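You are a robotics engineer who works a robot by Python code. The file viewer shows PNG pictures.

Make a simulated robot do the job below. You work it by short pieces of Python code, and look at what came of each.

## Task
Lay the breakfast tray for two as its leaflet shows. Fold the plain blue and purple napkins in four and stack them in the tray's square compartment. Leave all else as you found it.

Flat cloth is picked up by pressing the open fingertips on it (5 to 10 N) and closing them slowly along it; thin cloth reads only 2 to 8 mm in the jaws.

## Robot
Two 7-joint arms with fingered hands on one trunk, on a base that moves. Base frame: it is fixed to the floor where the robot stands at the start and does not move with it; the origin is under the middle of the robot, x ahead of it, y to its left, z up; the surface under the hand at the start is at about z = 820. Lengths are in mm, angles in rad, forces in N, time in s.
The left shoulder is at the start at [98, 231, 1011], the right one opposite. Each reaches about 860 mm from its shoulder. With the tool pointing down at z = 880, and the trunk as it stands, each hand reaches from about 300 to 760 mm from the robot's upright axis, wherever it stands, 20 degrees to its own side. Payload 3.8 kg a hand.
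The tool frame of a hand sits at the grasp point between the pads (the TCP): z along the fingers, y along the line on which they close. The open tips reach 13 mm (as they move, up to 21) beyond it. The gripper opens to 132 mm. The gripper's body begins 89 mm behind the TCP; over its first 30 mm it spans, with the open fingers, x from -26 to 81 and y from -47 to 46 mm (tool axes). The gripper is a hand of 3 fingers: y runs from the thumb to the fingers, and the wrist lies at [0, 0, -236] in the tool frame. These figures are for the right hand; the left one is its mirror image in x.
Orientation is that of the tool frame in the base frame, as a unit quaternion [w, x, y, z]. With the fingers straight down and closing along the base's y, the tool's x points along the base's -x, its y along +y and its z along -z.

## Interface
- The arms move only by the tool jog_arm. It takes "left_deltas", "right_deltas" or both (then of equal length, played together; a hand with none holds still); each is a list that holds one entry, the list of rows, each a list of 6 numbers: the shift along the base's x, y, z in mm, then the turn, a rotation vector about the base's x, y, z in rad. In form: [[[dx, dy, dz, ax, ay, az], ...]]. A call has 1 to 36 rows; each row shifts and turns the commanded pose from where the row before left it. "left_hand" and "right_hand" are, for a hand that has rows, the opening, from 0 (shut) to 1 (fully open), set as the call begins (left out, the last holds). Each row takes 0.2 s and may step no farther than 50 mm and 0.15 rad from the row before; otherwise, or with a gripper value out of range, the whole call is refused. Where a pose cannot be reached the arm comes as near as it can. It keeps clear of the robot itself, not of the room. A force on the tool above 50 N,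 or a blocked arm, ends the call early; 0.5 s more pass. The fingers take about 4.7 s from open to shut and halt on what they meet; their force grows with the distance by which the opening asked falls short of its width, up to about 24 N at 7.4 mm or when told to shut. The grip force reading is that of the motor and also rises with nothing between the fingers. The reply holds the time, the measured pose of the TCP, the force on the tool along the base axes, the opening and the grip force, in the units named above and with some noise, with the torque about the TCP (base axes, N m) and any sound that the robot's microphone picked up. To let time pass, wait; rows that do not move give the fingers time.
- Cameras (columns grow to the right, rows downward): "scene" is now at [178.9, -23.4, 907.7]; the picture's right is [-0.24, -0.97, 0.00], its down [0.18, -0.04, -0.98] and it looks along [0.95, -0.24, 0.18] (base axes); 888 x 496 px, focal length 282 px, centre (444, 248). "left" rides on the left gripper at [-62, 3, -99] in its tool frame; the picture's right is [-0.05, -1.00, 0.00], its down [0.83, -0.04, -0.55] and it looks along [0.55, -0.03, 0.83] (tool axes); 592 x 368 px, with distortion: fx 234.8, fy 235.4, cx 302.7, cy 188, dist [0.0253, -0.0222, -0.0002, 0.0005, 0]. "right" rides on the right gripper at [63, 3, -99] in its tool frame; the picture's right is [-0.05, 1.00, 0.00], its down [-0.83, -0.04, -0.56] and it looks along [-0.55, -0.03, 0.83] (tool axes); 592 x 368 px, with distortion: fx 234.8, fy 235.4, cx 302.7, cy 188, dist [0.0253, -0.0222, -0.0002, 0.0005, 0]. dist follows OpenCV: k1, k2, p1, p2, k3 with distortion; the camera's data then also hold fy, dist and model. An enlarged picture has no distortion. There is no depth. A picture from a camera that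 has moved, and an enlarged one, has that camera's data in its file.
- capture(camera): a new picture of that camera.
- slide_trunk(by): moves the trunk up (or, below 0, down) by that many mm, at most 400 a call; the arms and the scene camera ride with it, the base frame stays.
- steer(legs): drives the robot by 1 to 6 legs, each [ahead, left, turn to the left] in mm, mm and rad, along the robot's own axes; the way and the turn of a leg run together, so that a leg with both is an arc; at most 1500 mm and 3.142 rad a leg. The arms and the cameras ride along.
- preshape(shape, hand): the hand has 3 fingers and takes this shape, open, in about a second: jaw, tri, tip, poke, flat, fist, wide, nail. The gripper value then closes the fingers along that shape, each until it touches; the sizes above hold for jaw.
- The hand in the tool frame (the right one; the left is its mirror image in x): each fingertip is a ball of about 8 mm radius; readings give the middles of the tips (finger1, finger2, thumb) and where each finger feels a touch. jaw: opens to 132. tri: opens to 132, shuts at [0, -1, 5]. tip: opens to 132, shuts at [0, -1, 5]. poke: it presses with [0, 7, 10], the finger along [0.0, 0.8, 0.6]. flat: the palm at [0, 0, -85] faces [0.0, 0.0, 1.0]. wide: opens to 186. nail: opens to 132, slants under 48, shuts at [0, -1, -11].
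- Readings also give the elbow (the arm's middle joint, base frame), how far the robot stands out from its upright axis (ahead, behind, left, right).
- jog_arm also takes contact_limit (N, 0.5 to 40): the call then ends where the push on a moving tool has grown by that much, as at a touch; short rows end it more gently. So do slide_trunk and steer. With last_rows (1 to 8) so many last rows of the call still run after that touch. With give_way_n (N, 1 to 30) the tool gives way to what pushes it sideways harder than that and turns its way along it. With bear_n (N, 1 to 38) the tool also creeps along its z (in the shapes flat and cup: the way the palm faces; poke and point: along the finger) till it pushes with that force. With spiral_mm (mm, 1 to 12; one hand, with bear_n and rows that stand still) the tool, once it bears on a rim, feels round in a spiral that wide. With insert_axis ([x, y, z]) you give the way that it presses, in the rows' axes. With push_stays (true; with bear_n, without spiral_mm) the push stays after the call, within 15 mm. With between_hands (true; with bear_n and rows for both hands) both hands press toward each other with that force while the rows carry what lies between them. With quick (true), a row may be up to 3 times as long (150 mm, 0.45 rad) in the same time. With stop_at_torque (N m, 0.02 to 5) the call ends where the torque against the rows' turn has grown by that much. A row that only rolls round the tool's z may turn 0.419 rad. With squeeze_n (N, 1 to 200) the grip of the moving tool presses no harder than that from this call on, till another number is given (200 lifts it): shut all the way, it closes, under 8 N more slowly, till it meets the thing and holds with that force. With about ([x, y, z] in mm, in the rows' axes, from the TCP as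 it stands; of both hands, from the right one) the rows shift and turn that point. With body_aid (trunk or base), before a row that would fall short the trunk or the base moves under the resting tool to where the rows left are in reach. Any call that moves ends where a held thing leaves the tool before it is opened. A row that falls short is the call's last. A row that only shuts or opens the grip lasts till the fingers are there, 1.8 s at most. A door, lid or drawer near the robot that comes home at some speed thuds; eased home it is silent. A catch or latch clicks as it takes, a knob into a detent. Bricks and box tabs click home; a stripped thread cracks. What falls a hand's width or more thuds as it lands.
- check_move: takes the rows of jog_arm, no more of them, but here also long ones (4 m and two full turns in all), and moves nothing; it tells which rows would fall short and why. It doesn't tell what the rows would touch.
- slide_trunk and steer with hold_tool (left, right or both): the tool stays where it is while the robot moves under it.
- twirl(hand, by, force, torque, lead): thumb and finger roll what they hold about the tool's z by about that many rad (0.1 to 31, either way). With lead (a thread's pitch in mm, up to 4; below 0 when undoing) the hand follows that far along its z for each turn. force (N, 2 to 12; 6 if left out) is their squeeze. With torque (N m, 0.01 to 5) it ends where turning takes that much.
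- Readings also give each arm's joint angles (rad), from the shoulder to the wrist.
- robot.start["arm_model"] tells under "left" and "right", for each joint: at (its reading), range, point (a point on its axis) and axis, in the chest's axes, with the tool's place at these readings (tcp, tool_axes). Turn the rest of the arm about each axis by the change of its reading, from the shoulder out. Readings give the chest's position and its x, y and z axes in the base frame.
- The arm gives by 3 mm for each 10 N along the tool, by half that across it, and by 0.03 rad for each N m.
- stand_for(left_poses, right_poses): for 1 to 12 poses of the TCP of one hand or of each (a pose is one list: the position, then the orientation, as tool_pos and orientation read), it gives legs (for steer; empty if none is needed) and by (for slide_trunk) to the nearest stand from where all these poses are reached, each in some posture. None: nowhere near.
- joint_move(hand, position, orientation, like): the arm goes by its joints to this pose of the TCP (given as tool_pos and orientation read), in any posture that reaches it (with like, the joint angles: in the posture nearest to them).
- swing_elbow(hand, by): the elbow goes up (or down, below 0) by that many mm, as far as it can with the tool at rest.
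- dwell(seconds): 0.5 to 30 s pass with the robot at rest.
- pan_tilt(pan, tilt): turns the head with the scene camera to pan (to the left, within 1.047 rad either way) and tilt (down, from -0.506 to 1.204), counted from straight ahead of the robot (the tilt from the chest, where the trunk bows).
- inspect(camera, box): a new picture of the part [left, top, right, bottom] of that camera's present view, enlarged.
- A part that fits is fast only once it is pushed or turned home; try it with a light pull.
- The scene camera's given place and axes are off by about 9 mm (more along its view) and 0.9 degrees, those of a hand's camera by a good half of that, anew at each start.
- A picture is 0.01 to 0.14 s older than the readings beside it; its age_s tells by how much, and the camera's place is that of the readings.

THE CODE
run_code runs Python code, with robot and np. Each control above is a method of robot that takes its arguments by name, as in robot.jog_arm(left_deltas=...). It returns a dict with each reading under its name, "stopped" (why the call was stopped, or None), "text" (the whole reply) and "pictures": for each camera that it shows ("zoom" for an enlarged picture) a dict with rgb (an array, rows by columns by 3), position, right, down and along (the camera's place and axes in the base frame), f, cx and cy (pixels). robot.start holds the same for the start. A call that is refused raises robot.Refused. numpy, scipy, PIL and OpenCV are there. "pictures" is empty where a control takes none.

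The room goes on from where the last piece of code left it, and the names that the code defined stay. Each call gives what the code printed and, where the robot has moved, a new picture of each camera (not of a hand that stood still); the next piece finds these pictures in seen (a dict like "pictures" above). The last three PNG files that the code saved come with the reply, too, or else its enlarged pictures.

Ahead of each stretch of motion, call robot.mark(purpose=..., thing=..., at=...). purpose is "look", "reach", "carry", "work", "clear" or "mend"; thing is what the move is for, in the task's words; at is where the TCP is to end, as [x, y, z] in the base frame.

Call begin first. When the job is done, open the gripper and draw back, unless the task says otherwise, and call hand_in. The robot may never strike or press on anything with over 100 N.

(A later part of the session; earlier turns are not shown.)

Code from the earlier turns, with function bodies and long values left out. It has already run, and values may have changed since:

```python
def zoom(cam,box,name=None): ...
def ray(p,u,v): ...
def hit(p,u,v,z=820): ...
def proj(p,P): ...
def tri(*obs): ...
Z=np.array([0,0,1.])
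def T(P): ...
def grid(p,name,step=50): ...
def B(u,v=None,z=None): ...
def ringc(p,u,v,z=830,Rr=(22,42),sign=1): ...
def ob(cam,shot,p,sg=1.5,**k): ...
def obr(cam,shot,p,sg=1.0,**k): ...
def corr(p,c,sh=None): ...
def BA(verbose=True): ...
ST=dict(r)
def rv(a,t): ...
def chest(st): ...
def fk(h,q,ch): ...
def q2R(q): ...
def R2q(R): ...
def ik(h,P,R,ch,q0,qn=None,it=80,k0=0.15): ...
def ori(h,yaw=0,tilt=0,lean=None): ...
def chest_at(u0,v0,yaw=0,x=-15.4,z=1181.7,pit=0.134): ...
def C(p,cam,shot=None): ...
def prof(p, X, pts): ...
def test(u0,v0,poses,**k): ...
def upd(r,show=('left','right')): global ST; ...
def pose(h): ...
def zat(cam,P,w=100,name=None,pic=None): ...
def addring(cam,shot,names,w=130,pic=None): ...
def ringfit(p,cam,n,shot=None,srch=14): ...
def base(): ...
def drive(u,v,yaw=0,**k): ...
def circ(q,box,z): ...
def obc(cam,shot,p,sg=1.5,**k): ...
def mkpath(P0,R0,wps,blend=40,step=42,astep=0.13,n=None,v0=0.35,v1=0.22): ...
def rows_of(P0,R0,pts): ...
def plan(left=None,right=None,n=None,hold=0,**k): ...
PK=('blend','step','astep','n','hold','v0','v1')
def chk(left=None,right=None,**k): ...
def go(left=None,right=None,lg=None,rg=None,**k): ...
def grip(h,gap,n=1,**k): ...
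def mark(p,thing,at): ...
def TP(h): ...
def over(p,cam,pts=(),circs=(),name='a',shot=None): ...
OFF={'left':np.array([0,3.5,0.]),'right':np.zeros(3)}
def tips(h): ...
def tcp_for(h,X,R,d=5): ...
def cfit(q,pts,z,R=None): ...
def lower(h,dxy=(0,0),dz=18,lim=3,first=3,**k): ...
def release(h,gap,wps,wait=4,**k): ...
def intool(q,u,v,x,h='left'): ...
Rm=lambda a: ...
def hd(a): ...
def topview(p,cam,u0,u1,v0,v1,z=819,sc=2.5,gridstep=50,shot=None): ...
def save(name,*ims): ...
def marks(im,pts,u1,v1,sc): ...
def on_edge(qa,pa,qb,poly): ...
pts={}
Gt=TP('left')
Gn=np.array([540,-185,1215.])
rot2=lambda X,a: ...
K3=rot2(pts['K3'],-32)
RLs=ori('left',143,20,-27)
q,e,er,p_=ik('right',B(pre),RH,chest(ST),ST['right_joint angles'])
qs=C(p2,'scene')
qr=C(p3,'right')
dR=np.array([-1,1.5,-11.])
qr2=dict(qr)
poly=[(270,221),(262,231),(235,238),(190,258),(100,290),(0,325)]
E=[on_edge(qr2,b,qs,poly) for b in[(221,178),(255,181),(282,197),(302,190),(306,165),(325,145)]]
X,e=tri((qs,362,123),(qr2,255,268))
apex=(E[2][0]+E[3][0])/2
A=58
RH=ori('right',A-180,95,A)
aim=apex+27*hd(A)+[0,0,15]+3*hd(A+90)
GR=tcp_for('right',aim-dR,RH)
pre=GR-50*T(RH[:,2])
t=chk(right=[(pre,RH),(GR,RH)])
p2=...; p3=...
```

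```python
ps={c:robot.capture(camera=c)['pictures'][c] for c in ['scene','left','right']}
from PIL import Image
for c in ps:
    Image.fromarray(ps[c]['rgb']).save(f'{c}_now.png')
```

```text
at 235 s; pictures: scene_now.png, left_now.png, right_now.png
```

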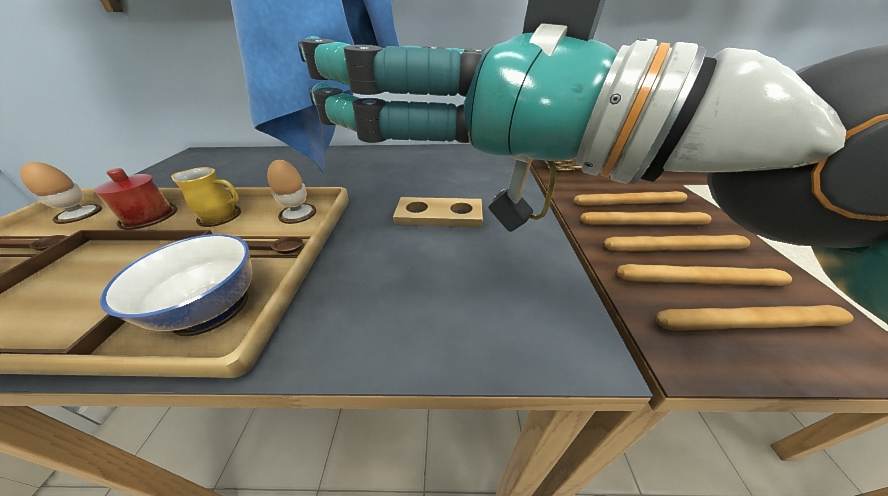

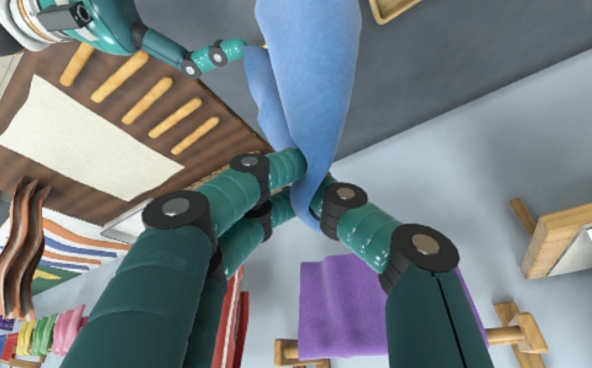

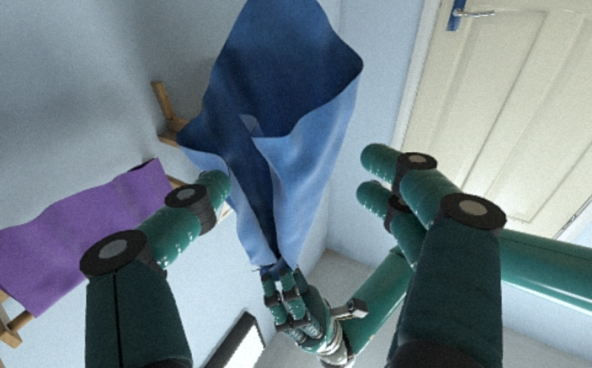

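```python
print(PK)
zr=zoom('right',[130,0,430,300],'zr')
zs=zoom('scene',[200,0,460,180],'zs')
print(zr['rgb'].shape, zs['rgb'].shape)
print(T(tips('right')), ST['right_fingertips'])
print(GR, RH)
q=C(ps['right'],'right')
print(T(q['position']), T(q['along']))
for nm,X in dict(K1=(527,-230,1039),K3=(555,-191,1011),ap=(513,-198,1015),tip=(552,-130,931)).items(): print(nm, proj(q,B(*X)), proj(C(ps['scene'],'scene'),B(*X)))
```

```text
('blend', 'step', 'astep', 'n', 'hold', 'v0', 'v1')
(373, 592, 3) (496, 888, 3)
[[ 463.3 -193.2 1024.5]
 [ 462.  -195.3 1048.7]
 [ 536.1 -240.5 1036.7]] [[11.9, 43.2, 5.1], [-12.4, 43.0, 4.9], [0.0, -43.7, 4.3]]
[ 518.3 -181.4 1036.7] [[ 0.1 -0.7  0.7]
 [ 0.1  0.7  0.7]
 [-1.  -0.   0.1]]
[ 439.1 -300.8  957.7] [0.4 0.6 0.6]
K1 [240.4 181.8] [401.7  44.4]
K3 [240.8 102.7] [366.9  80.8]
ap [288.7 125.4] [362.9  83.2]
tip [287.7 -62.6] [324.8 166.2]
at 235 s; pictures: zr.png, zs.png
```

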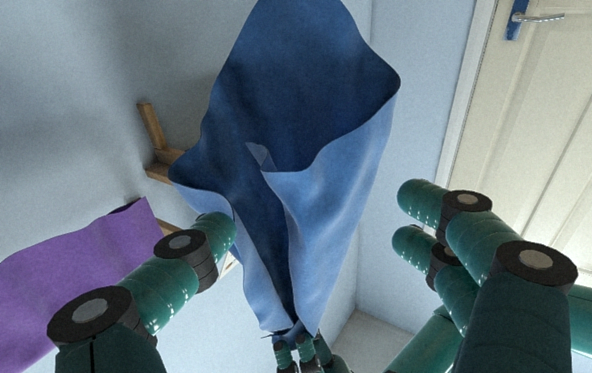

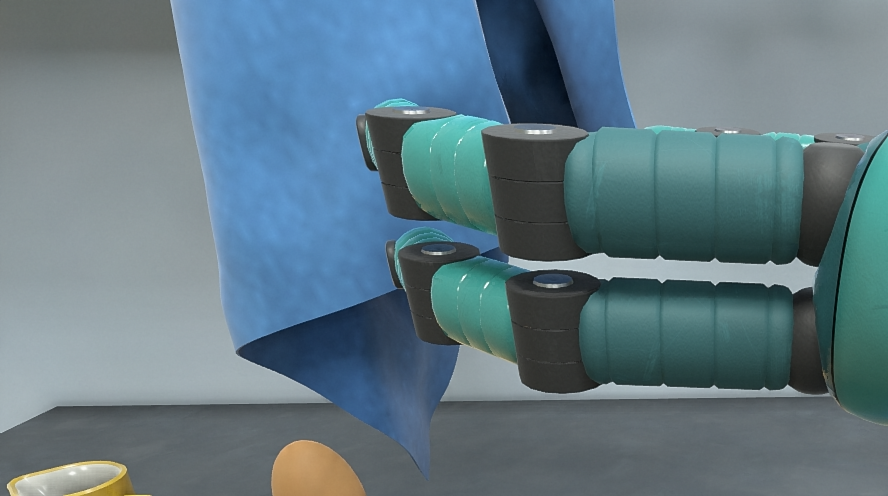

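```python
zr2=zoom('right',[205,85,325,205],None)
im=zr2['rgb'].astype(float); im=np.clip((im/255)**0.7*255*1.1,0,255).astype(np.uint8)
Image.fromarray(im).resize((1184,746),Image.BICUBIC).save('zr2.png')
zl=zoom('left',[215,0,375,160],None)
Image.fromarray(zl['rgb']).resize((1184,746),Image.BICUBIC).save('zl.png')
q=C(zr,'right')
for p_ in [(247,143),(265,147),(277,172),(262,172),(305,168),(320,148),(380,112),(400,82),(222,190),(168,177)]:
    print(p_,[T(hit(q,*p_,z)).round().tolist() for z in (1005,1020,1035)])
```

```text
(247, 143) [[530.0, -216.0, 1005.0], [559.0, -190.0, 1020.0], [588.0, -163.0, 1035.0]]
(265, 147) [[521.0, -216.0, 1005.0], [547.0, -190.0, 1020.0], [572.0, -163.0, 1035.0]]
(277, 172) [[503.0, -231.0, 1005.0], [523.0, -209.0, 1020.0], [543.0, -187.0, 1035.0]]
(262, 172) [[507.0, -234.0, 1005.0], [529.0, -212.0, 1020.0], [551.0, -191.0, 1035.0]]
(305, 168) [[496.0, -224.0, 1005.0], [514.0, -200.0, 1020.0], [532.0, -176.0, 1035.0]]
(320, 148) [[500.0, -207.0, 1005.0], [519.0, -177.0, 1020.0], [539.0, -148.0, 1035.0]]
(380, 112) [[496.0, -156.0, 1005.0], [515.0, -110.0, 1020.0], [533.0, -63.0, 1035.0]]
(400, 82) [[509.0, -92.0, 1005.0], [532.0, -25.0, 1020.0], [554.0, 41.0, 1035.0]]
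(222, 190) [[511.0, -249.0, 1005.0], [534.0, -233.0, 1020.0], [556.0, -216.0, 1035.0]]
(168, 177) [[535.0, -252.0, 1005.0], [565.0, -236.0, 1020.0], [595.0, -221.0, 1035.0]]
at 235 s; pictures: zr2.png, zl.png
```

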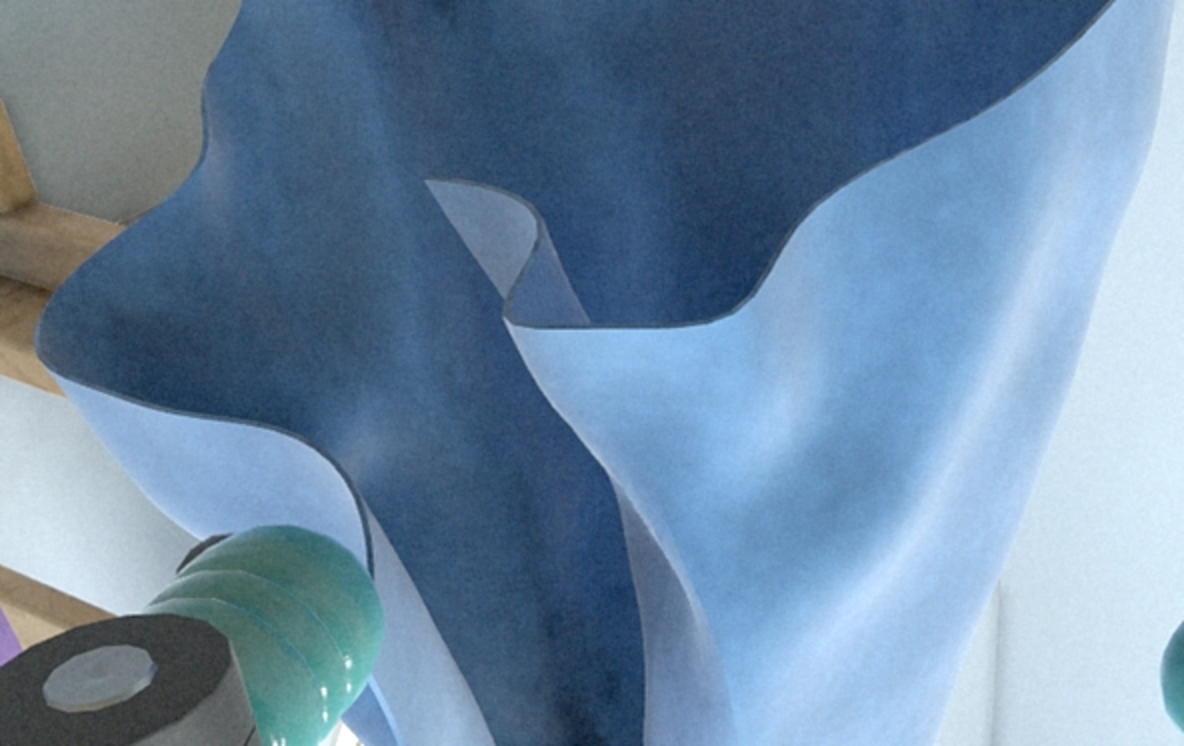

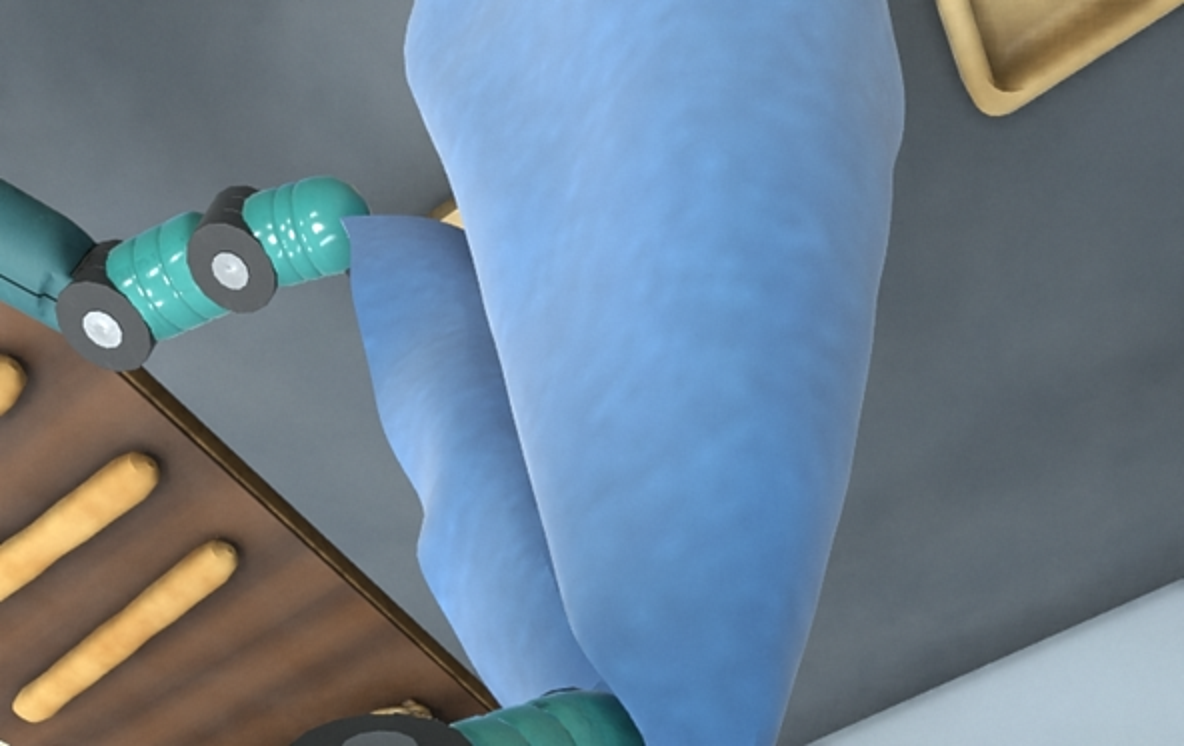

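```python
P0=TP('right'); a_=np.array([np.cos(np.radians(58)),np.sin(np.radians(58)),0]); b_=np.array([a_[1],-a_[0],0])
GR=P0+a_*43+b_*7+[0,0,-1.5]
print(GR)
mark('reach','blue napkin',GR)
go(right=[(GR,RH)],rg=56,n=4,hold=1)
zr2=zoom('right',[190,60,400,270],None)
Image.fromarray(zr2['rgb']).resize((1184,746),Image.BICUBIC).save('zr2.png')
zs=zoom('scene',[200,0,460,180],'zs')
```

```text
[ 520.6 -190.9 1030.9]
t=236.5 stop=None
 right T[ 520.  -190.5 1031. ] F[-0.5 -0.8 -0.2] gap 54.8 gf 0.0 q [0.5, 0.4, -0.59, 2.0, -2.26, 0.36, 1.32] elb[ 212. -603.  907.]
  right joints allow a turn about the tool's z of: [1.92, -5.061]
at 237 s; pictures: scene, right, zr2.png, zs.png
```

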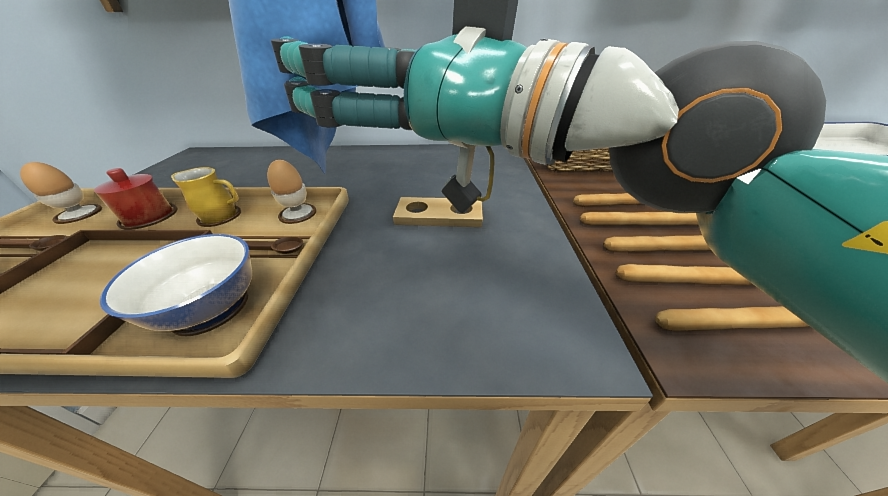

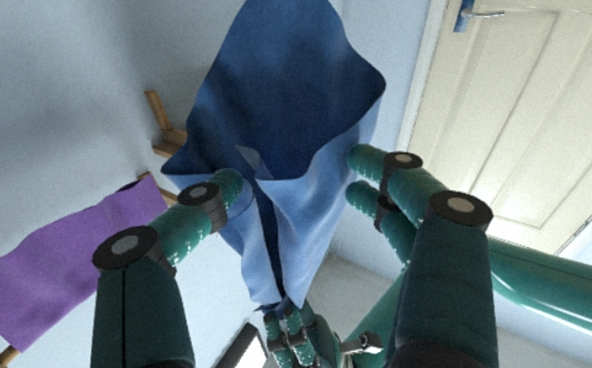

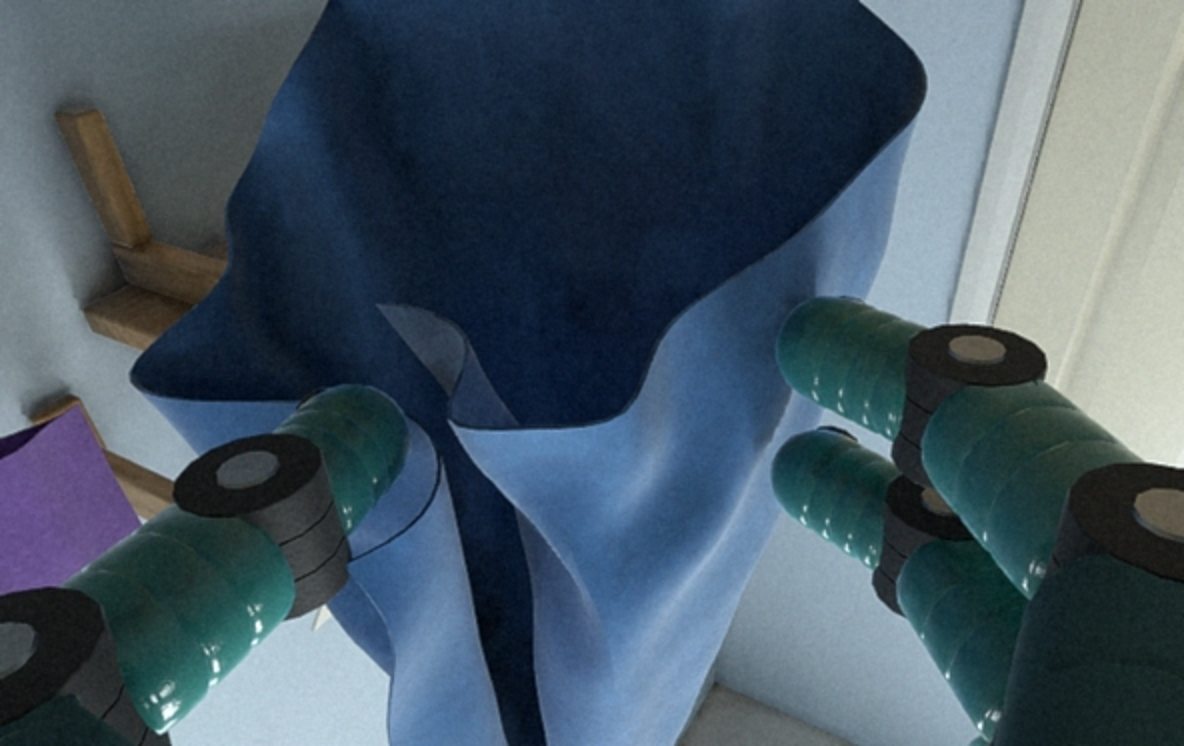

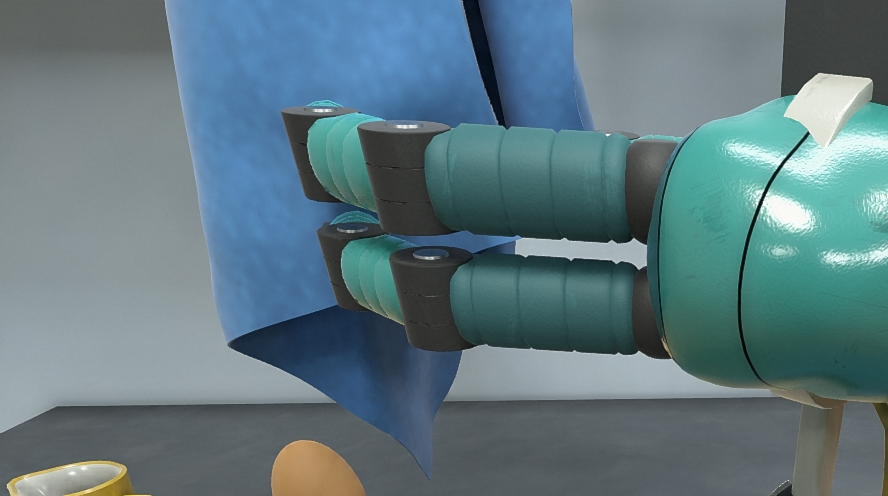

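```python
qa=C(zr,'right');qb=C(zr2,'right')
for nm,pa,pb in [('K3',(247,143),(378,303)),('bend',(262,172),(450,422)),('front',(305,168),(622,415)),('f2',(320,148),(668,325)),('outer',(400,82),(925,85)),('lb',(168,177),(130,375))]:
    X,e=tri((qa,*pa),(qb,pb[0]/2,pb[1]/2));print(nm,T(X),e)
print(T(tips('right')))
zs2=zoom('scene',[300,40,420,130],'zs2')
zl=zoom('left',[215,0,335,110],None)
Image.fromarray(zl['rgb']).resize((1184,746),Image.BICUBIC).save('zl.png')
qs=C(zs,'scene')
qb2=dict(qb);qb2['position']=qb['position']+B(-1,1.5,-11)
X,e=tri((qs,520,240),(qb2,225,211));print(T(X)-[-1,1.5,-11],e)
X,e=tri((qs,228,346),(qb2,925/2,85/2));print(T(X)-[-1,1.5,-11],e)
```

```text
K3 [ 564.5 -185.7 1022.2] [0.6, 0.6]
bend [ 541.3 -199.2 1029. ] [0.8, 0.8]
front [ 514.8 -195.7 1021.6] [1.6, 1.6]
f2 [ 518.  -177.1 1019.1] [1.5, 1.5]
outer [ 499.9 -119.9  998.8] [0.2, 0.2]
lb [ 677.6 -178.8 1075.5] [0.5, 0.5]
[[ 498.2 -162.7 1023.7]
 [ 497.1 -164.9 1046.6]
 [ 558.2 -204.  1035.1]]
[ 536.4 -194.9 1023.6] [7.1, 7.1]
[ 502.  -105.2 1000.8] [2.5, 2.5]
at 237 s; pictures: zs2.png, zl.png
```

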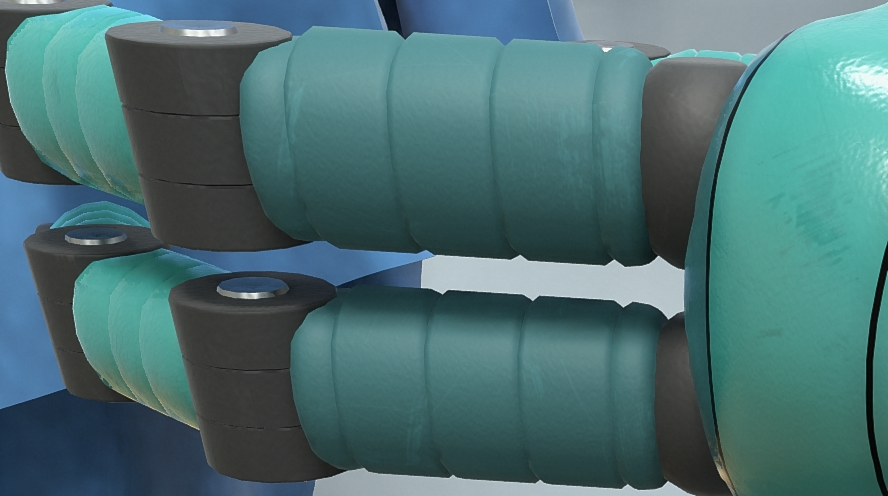

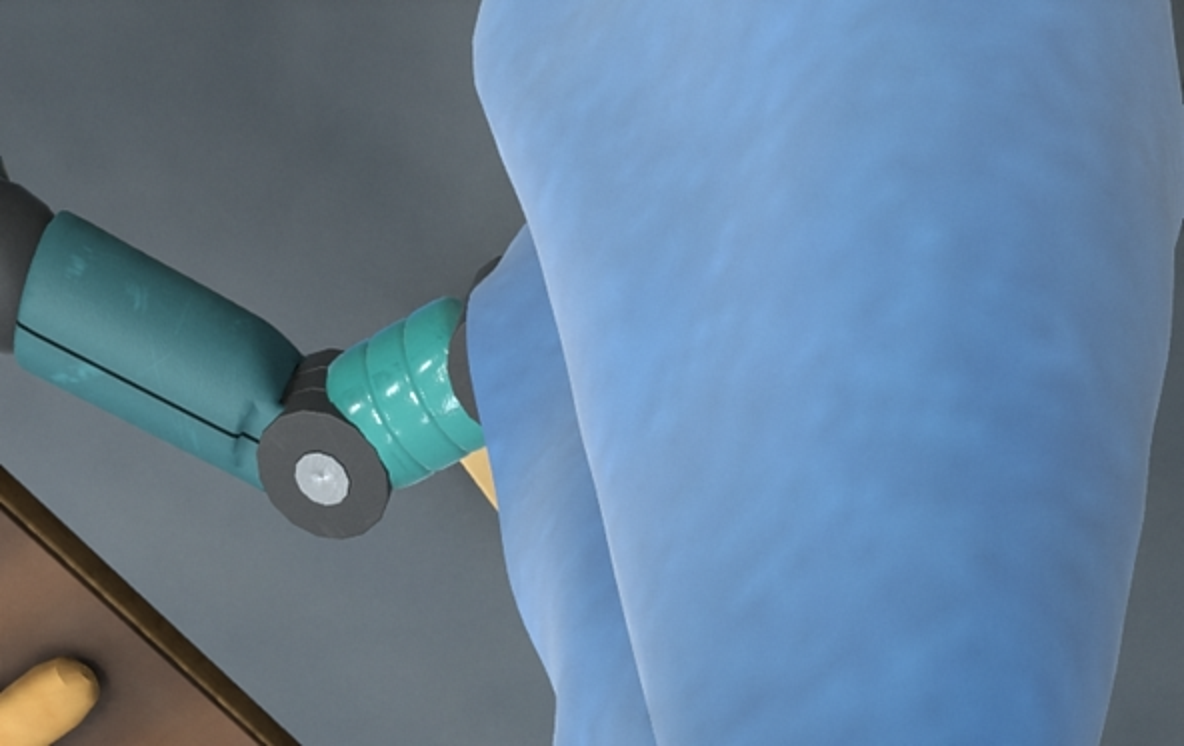

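```python
ql=C(zl,'left')
ql2=dict(ql);ql2['position']=ql['position']+B(1,-1.5,11)
print(tri((ql2,470/2,290/2),(qb,350/2,560/2)), T(tri((ql2,470/2,290/2),(qb,350/2,560/2))[0]))
tc=T(tips('right')); c0=(tc[:2].mean(0)+tc[2])/2
def ab(X): d=np.array(X)-c0; return np.round([d@a_,d@b_,X[2]]).tolist()
for p_ in [(130,375),(200,398),(300,400),(410,425),(440,470),(415,520),(350,560)]:
    print(p_,[ab(T(hit(qb,p_[0]/2,p_[1]/2,z))) for z in (1030,1036,1042,1048,1054)])
print([ab(x) for x in tc])
print(proj(ql2,tips('right')[2])*2, proj(qb,tips('right'))*2)
zr3=zoom('right',[190,140,290,240],None)
im=zr3['rgb'].astype(float); im=np.clip((im/255)**0.65*255*1.1,0,255).astype(np.uint8)
Image.fromarray(im).resize((1184,746),Image.BICUBIC).save('zr3.png')
```

```text
(array([ 461.1, -348.2, 1026. ]), [1.2, 1.2]) [ 530.4 -229.1 1026. ]
(130, 375) [[12.0, 74.0, 1030.0], [22.0, 81.0, 1036.0], [31.0, 88.0, 1042.0], [41.0, 94.0, 1048.0], [50.0, 101.0, 1054.0]]
(200, 398) [[5.0, 60.0, 1030.0], [14.0, 65.0, 1036.0], [22.0, 71.0, 1042.0], [31.0, 76.0, 1048.0], [40.0, 82.0, 1054.0]]
(300, 400) [[3.0, 43.0, 1030.0], [12.0, 48.0, 1036.0], [20.0, 52.0, 1042.0], [29.0, 56.0, 1048.0], [38.0, 60.0, 1054.0]]
(410, 425) [[-5.0, 25.0, 1030.0], [3.0, 28.0, 1036.0], [11.0, 30.0, 1042.0], [19.0, 33.0, 1048.0], [27.0, 36.0, 1054.0]]
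(440, 470) [[-15.0, 19.0, 1030.0], [-8.0, 21.0, 1036.0], [-1.0, 23.0, 1042.0], [6.0, 25.0, 1048.0], [13.0, 28.0, 1054.0]]
(415, 520) [[-25.0, 21.0, 1030.0], [-19.0, 23.0, 1036.0], [-12.0, 25.0, 1042.0], [-6.0, 28.0, 1048.0], [0.0, 30.0, 1054.0]]
(350, 560) [[-32.0, 27.0, 1030.0], [-26.0, 30.0, 1036.0], [-20.0, 33.0, 1042.0], [-14.0, 36.0, 1048.0], [-8.0, 39.0, 1054.0]]
[[2.0, -36.0, 1024.0], [-0.0, -36.0, 1047.0], [-1.0, 36.0, 1035.0]]
[718.3 372.2] [[824.2 343.1]
 [810.7 472. ]
 [347.5 439.6]]
at 237 s; pictures: zr3.png
```

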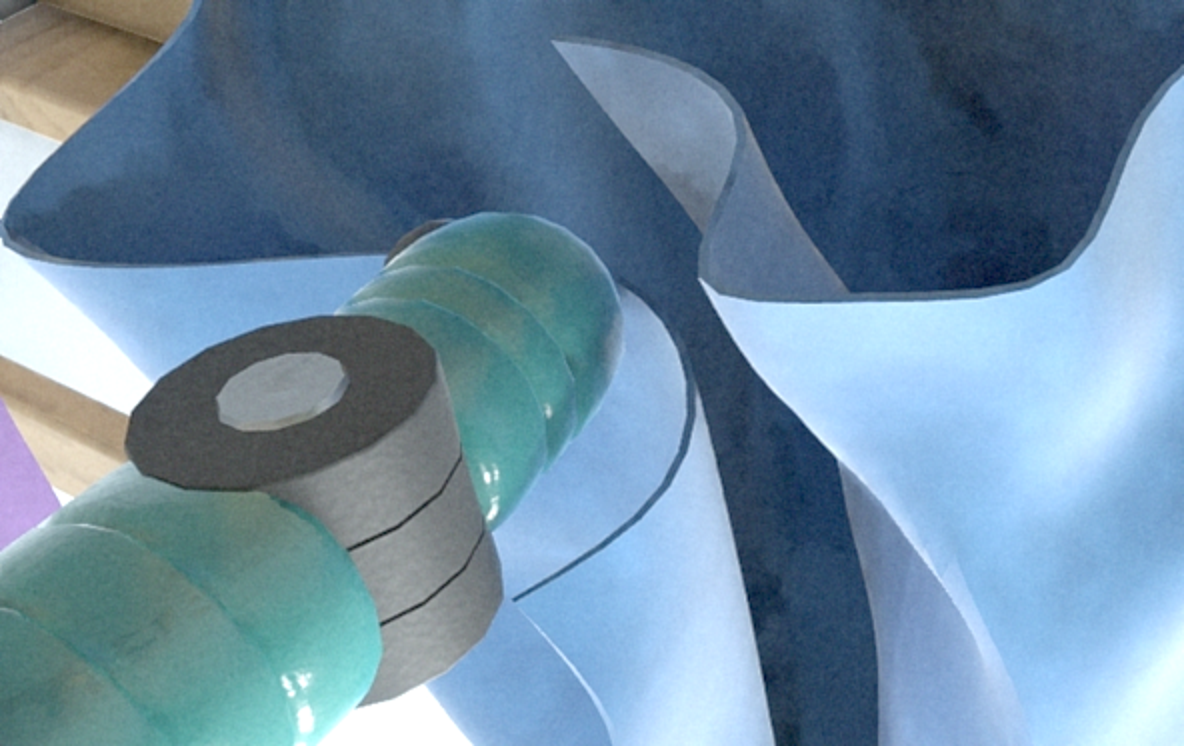

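```python
P1=GR+[0,0,-9]+a_*3
mark('reach','blue napkin',P1)
go(right=[(P1,RH)],n=2,hold=2)
def look(cam,box,name,g=0.65):
    z=zoom(cam,box,None);im=z['rgb'].astype(float); im=np.clip((im/255)**g*255*1.05,0,255).astype(np.uint8)
    if cam!='scene': im=np.array(Image.fromarray(im).resize((1184,746),Image.BICUBIC))
    Image.fromarray(im).save(name+'.png');return z
zr4=look('right',[190,100,380,260],'zr4')
zl=look('left',[215,0,335,110],'zl',1)
```

```text
t=238.0 stop=None
 right T[ 522.8 -189.4 1021.9] F[-0.4 -0.5 -0.1] gap 55.0 gf 0.1 q [0.5, 0.4, -0.6, 1.98, -2.27, 0.35, 1.31] elb[ 210. -601.  906.]
  left_mean force: [-1.94, -0.85, 0.36] | right_mean force: [-0.44, -0.49, -0.23] | right joints allow a turn about the tool's z of: [1.92, -5.061]
at 239 s; pictures: scene, right, zr4.png, zl.png
```

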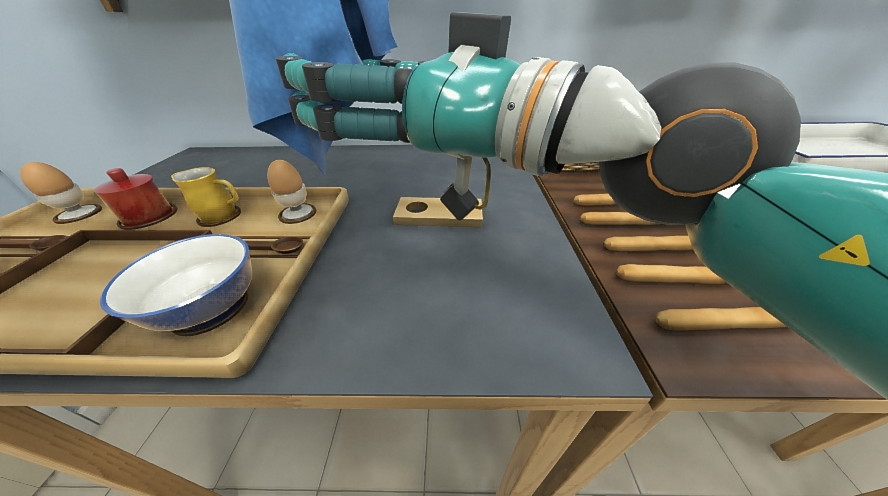

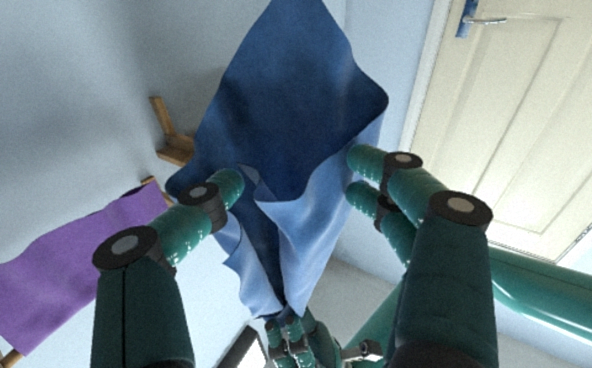

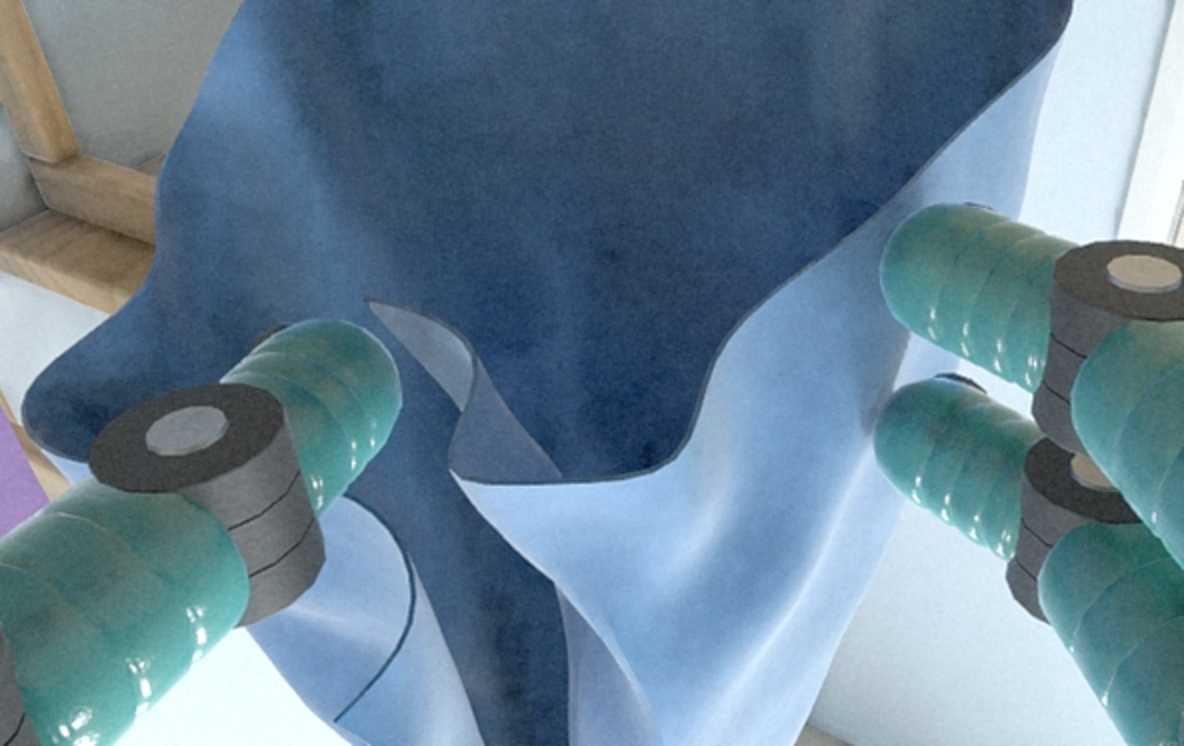

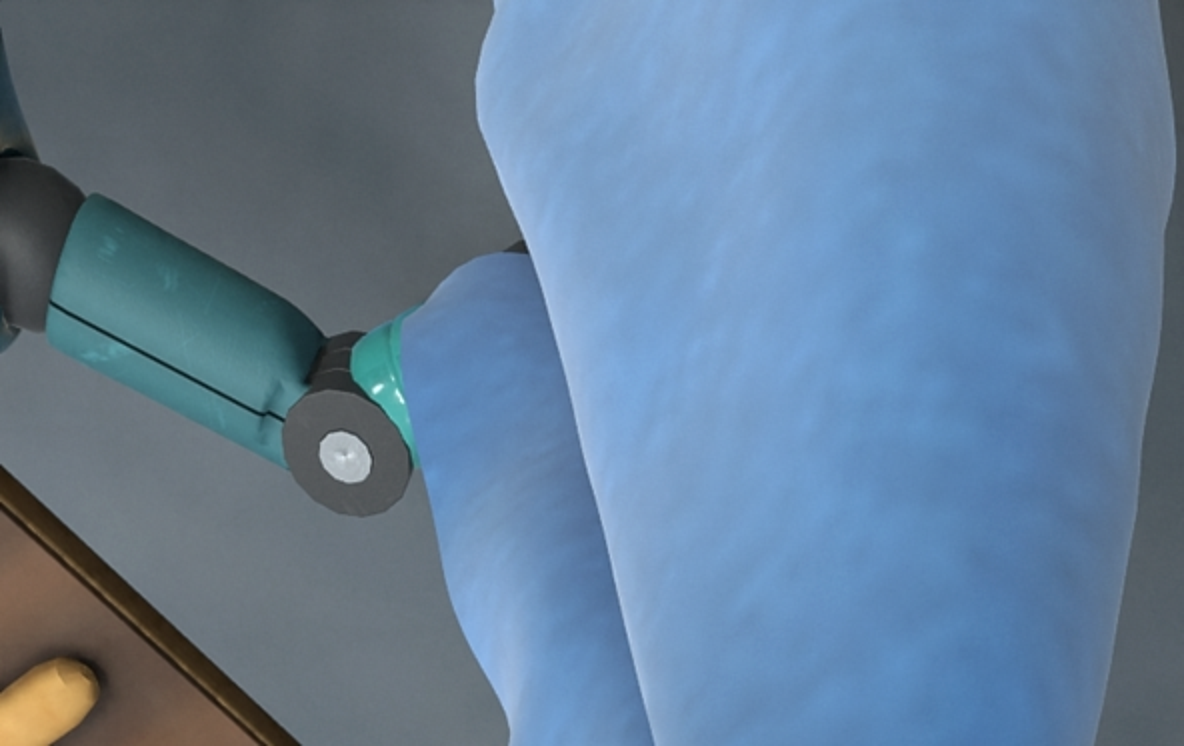

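```python
qc=C(zr4,'right')
tc=T(tips('right')); c0=(tc[:2].mean(0)+tc[2])/2
for nm,pa,p_ in [('K3',(247,143),(369,301)),('kn',(265,147),(470,350)),('bend',(262,172),(450,472)),('front',(305,168),(675,460)),('f2',(320,148),(735,330)),('outer',(400,82),(1070,10)),('K1',None,(337,720)),('K1b',None,(412,570))]:
    s=''
    if pa: X,e=tri((qa,*pa),(qc,p_[0]/2,p_[1]/2));s=str(ab(T(X)))+str(e)
    print(nm,s,[ab(T(hit(qc,p_[0]/2,p_[1]/2,z))) for z in (1018,1024,1030,1042)])
print([ab(x) for x in tc])
```

```text
K3 [6.0, 28.0, 1018.0][1.4, 1.4] [[6.0, 30.0, 1018.0], [16.0, 33.0, 1024.0], [25.0, 36.0, 1030.0], [44.0, 43.0, 1042.0]]
kn [-9.0, 15.0, 1015.0][0.3, 0.3] [[-5.0, 16.0, 1018.0], [4.0, 18.0, 1024.0], [12.0, 20.0, 1030.0], [29.0, 25.0, 1042.0]]
bend [-19.0, 16.0, 1024.0][0.6, 0.6] [[-25.0, 15.0, 1018.0], [-18.0, 17.0, 1024.0], [-11.0, 19.0, 1030.0], [2.0, 23.0, 1042.0]]
front [-21.0, -6.0, 1021.0][0.5, 0.5] [[-24.0, -6.0, 1018.0], [-17.0, -6.0, 1024.0], [-10.0, -6.0, 1030.0], [3.0, -6.0, 1042.0]]
f2 [1.0, -13.0, 1021.0][0.4, 0.4] [[-3.0, -13.0, 1018.0], [6.0, -14.0, 1024.0], [15.0, -14.0, 1030.0], [32.0, -15.0, 1042.0]]
outer [45.0, -61.0, 1001.0][0.7, 0.7] [[92.0, -77.0, 1018.0], [109.0, -83.0, 1024.0], [126.0, -89.0, 1030.0], [160.0, -100.0, 1042.0]]
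K1  [[-53.0, 20.0, 1018.0], [-48.0, 22.0, 1024.0], [-44.0, 24.0, 1030.0], [-35.0, 29.0, 1042.0]]
K1b  [[-37.0, 17.0, 1018.0], [-32.0, 19.0, 1024.0], [-26.0, 21.0, 1030.0], [-15.0, 25.0, 1042.0]]
[[1.0, -36.0, 1014.0], [1.0, -36.0, 1037.0], [-1.0, 36.0, 1026.0]]
at 239 s; pictures: none, as the robot has not moved
```

```python
P2=P1-a_*3+b_*1
P3=P2+[0,0,11]
mark('reach','blue napkin',P3)
go(right=[(P2,RH)],rg=24,n=3,hold=2)
zr4=look('right',[190,100,380,260],'zr4')
```

```text
t=240.7 stop=None
 right T[ 521.6 -191.6 1022.1] F[-0.3 -0.7  0.3] gap 15.4 gf 2.9 q [0.5, 0.42, -0.61, 1.98, -2.24, 0.32, 1.3] elb[ 213. -608.  909.]
  left_mean force: [-1.93, -0.89, 0.41] | right_mean force: [-0.45, -0.51, 0.13] | right joints allow a turn about the tool's z of: [2.094, -5.061]
at 241 s; pictures: scene, right, zr4.png
```

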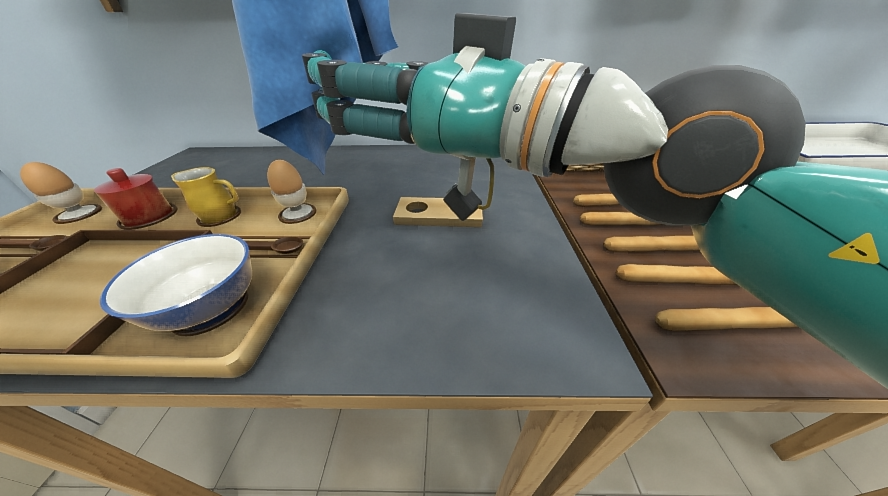

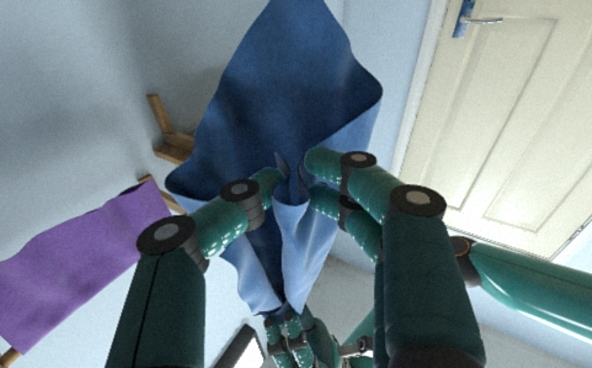

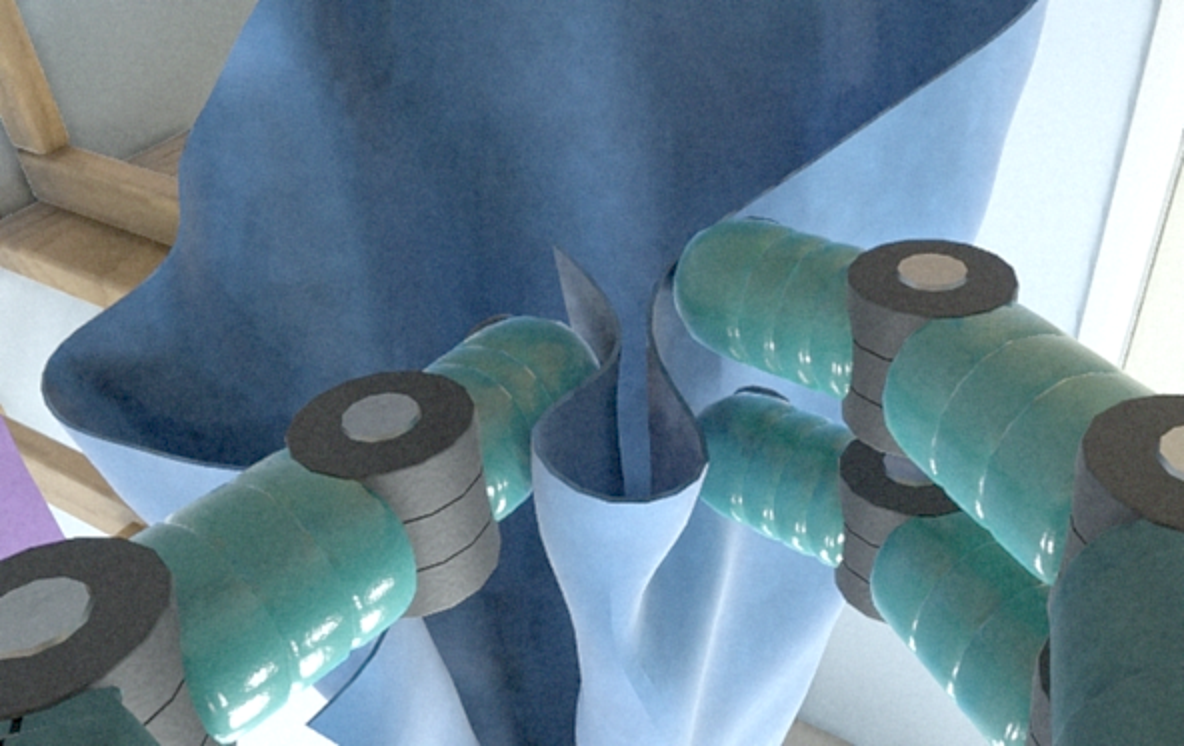

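```python
go(right=[(P3,RH)],n=2)
grip('right',0,n=6,squeeze_n=7)
print(ST['right_fingertips'], [k for k in ST if 'touch' in k], ST.get('right_finger_touch'))
zr4=look('right',[190,100,380,260],'zr4')
```

```text
t=243.8 stop=None
 right T[ 520.7 -191.6 1032.7] F[-0.6 -0.8 -0.6] gap 13.0 gf 0.7 q [0.5, 0.4, -0.58, 2.0, -2.26, 0.36, 1.31] elb[ 212. -603.  907.]
  right joints allow a turn about the tool's z of: [1.92, -5.061]
t=245.3 stop=None
 right T[ 520.7 -191.7 1032.4] F[-0.5 -0.4 -0.4] gap 6.2 gf 6.8 q [0.5, 0.4, -0.58, 2.0, -2.26, 0.35, 1.31] elb[ 212. -604.  907.]
  left_mean force: [-1.9, -0.88, 0.44] | right_mean force: [-0.64, -0.47, -0.46] | right joints allow a turn about the tool's z of: [1.92, -5.061]
[[12.1, 9.1, 4.1], [-11.7, 9.1, 3.8], [0.1, -7.0, 1.6]] ['left_touch', 'right_touch'] None
at 246 s; pictures: scene, right, zr4.png
```

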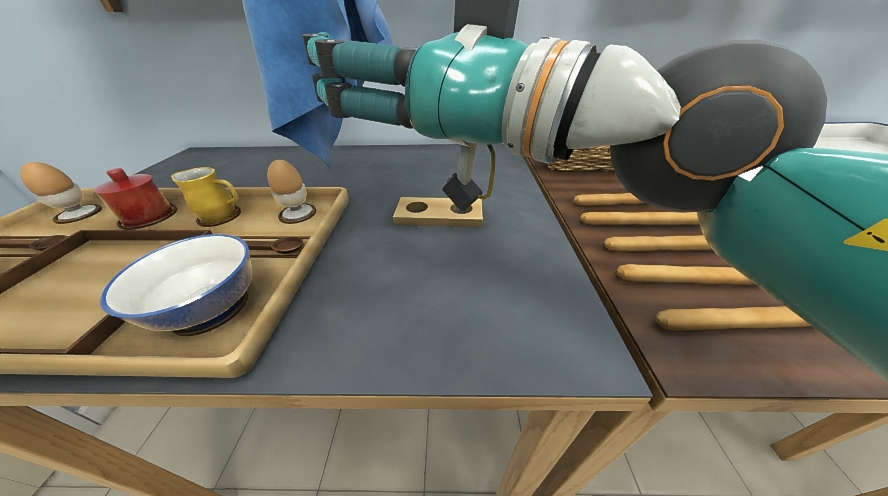

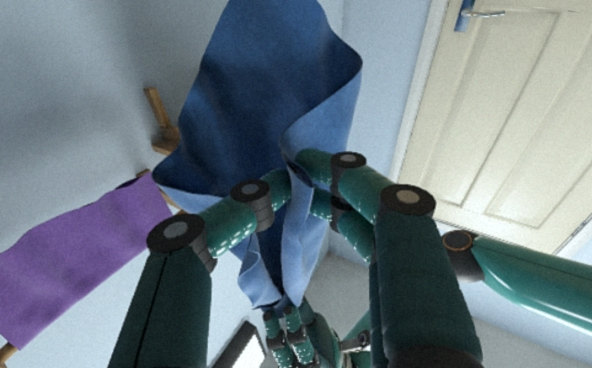

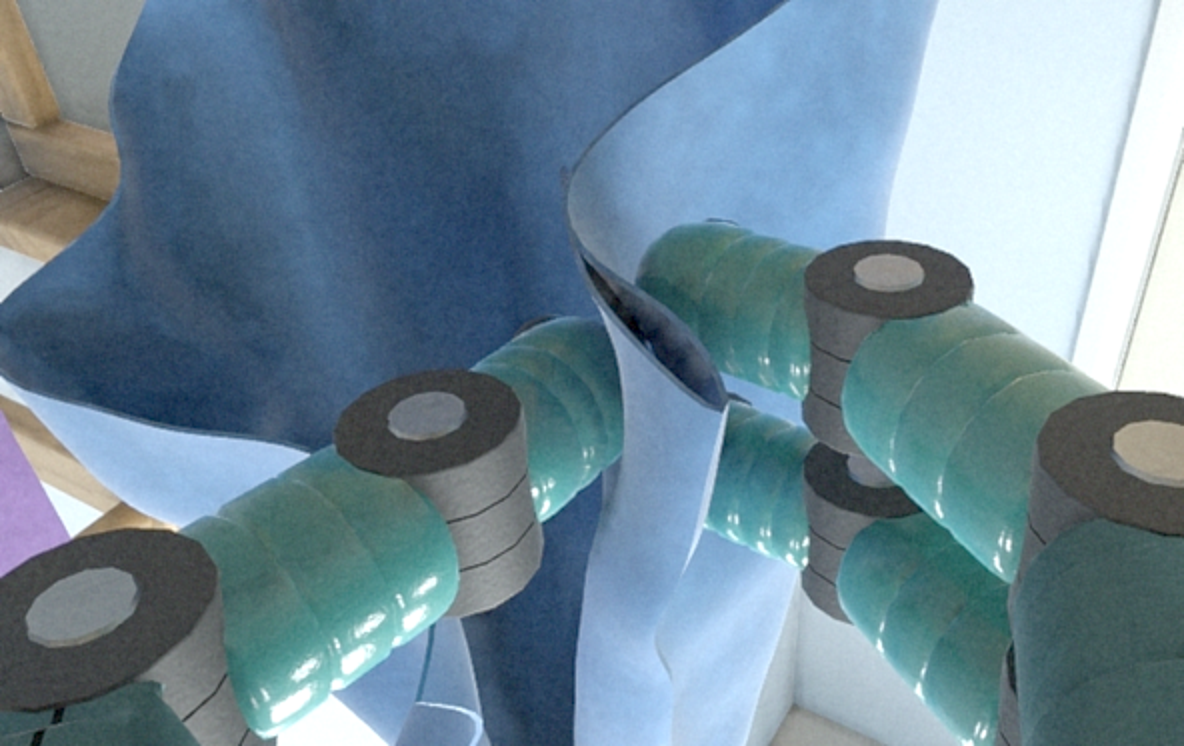

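```python
L0=TP('left');R0=TP('right')
Lw=[];Rw=[]
for f in np.linspace(0,1,9)[1:]:
    ph=f*np.pi/2; s=min(1,f/0.8)
    Lw.append((np.array([L0[0]+(545-L0[0])*f, L0[1]+(-183-L0[1])*f, 1045+(L0[2]-1045)*np.cos(ph)]), ori('left',143+127*s,20*(1-f),-27)))
    Rw.append((np.array([R0[0]+(545-R0[0])*f, R0[1]+(-368-R0[1])*np.sin(ph), R0[2]+(1048-R0[2])*f]), ori('right',-122+32*f,95*(1-f),58+32*f)))
for (a,Ra),(b,Rb) in zip(Lw,Rw):
    xa=a+T(Ra@(OFF['left']+[0,0,4]));xb=b+T(Rb@(OFF['right']+[0,0,4]));print(a.round(),b.round(),np.linalg.norm(xa-xb).round())
xa=T(tips('left')).mean(0);xb=T(tips('right')).mean(0);print(np.linalg.norm(xa-xb))
t=chk(left=Lw,right=Rw,n=20)
```

```text
[ 541. -185. 1212.] [ 524. -226. 1034.] 175.0
[ 542. -184. 1202.] [ 527. -259. 1036.] 175.0
[ 542. -184. 1187.] [ 530. -290. 1038.] 175.0
[ 543. -184. 1165.] [ 533. -316. 1040.] 175.0
[ 543. -184. 1140.] [ 536. -338. 1042.] 177.0
[ 544. -183. 1110.] [ 539. -355. 1044.] 178.0
[ 544. -183. 1078.] [ 542. -365. 1046.] 180.0
[ 545. -183. 1045.] [ 545. -368. 1048.] 182.0
174.95508690188177
21 rows: left hand would fall short: row 14, 15, 16, 17, 18, 19 (row 14: joint 3, 7 at its end (1 is at the shoulder); short by 4.0 mm and 0.07 rad; another posture of the arm reaches the last pose; with body_aid the robot looks for a place from which the rows are in reach)
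left fingertips at the last pose, as now bent (base frame): [[487.0, -320.0, 1040.0], [492.0, -297.0, 1039.0], [478.0, -306.0, 1040.0]]
right fingertips at the last pose, as now bent (base frame): [[431.0, -496.0, 1043.0], [437.0, -472.0, 1043.0], [449.0, -488.0, 1045.0]]
at 246 s; pictures: scene
```

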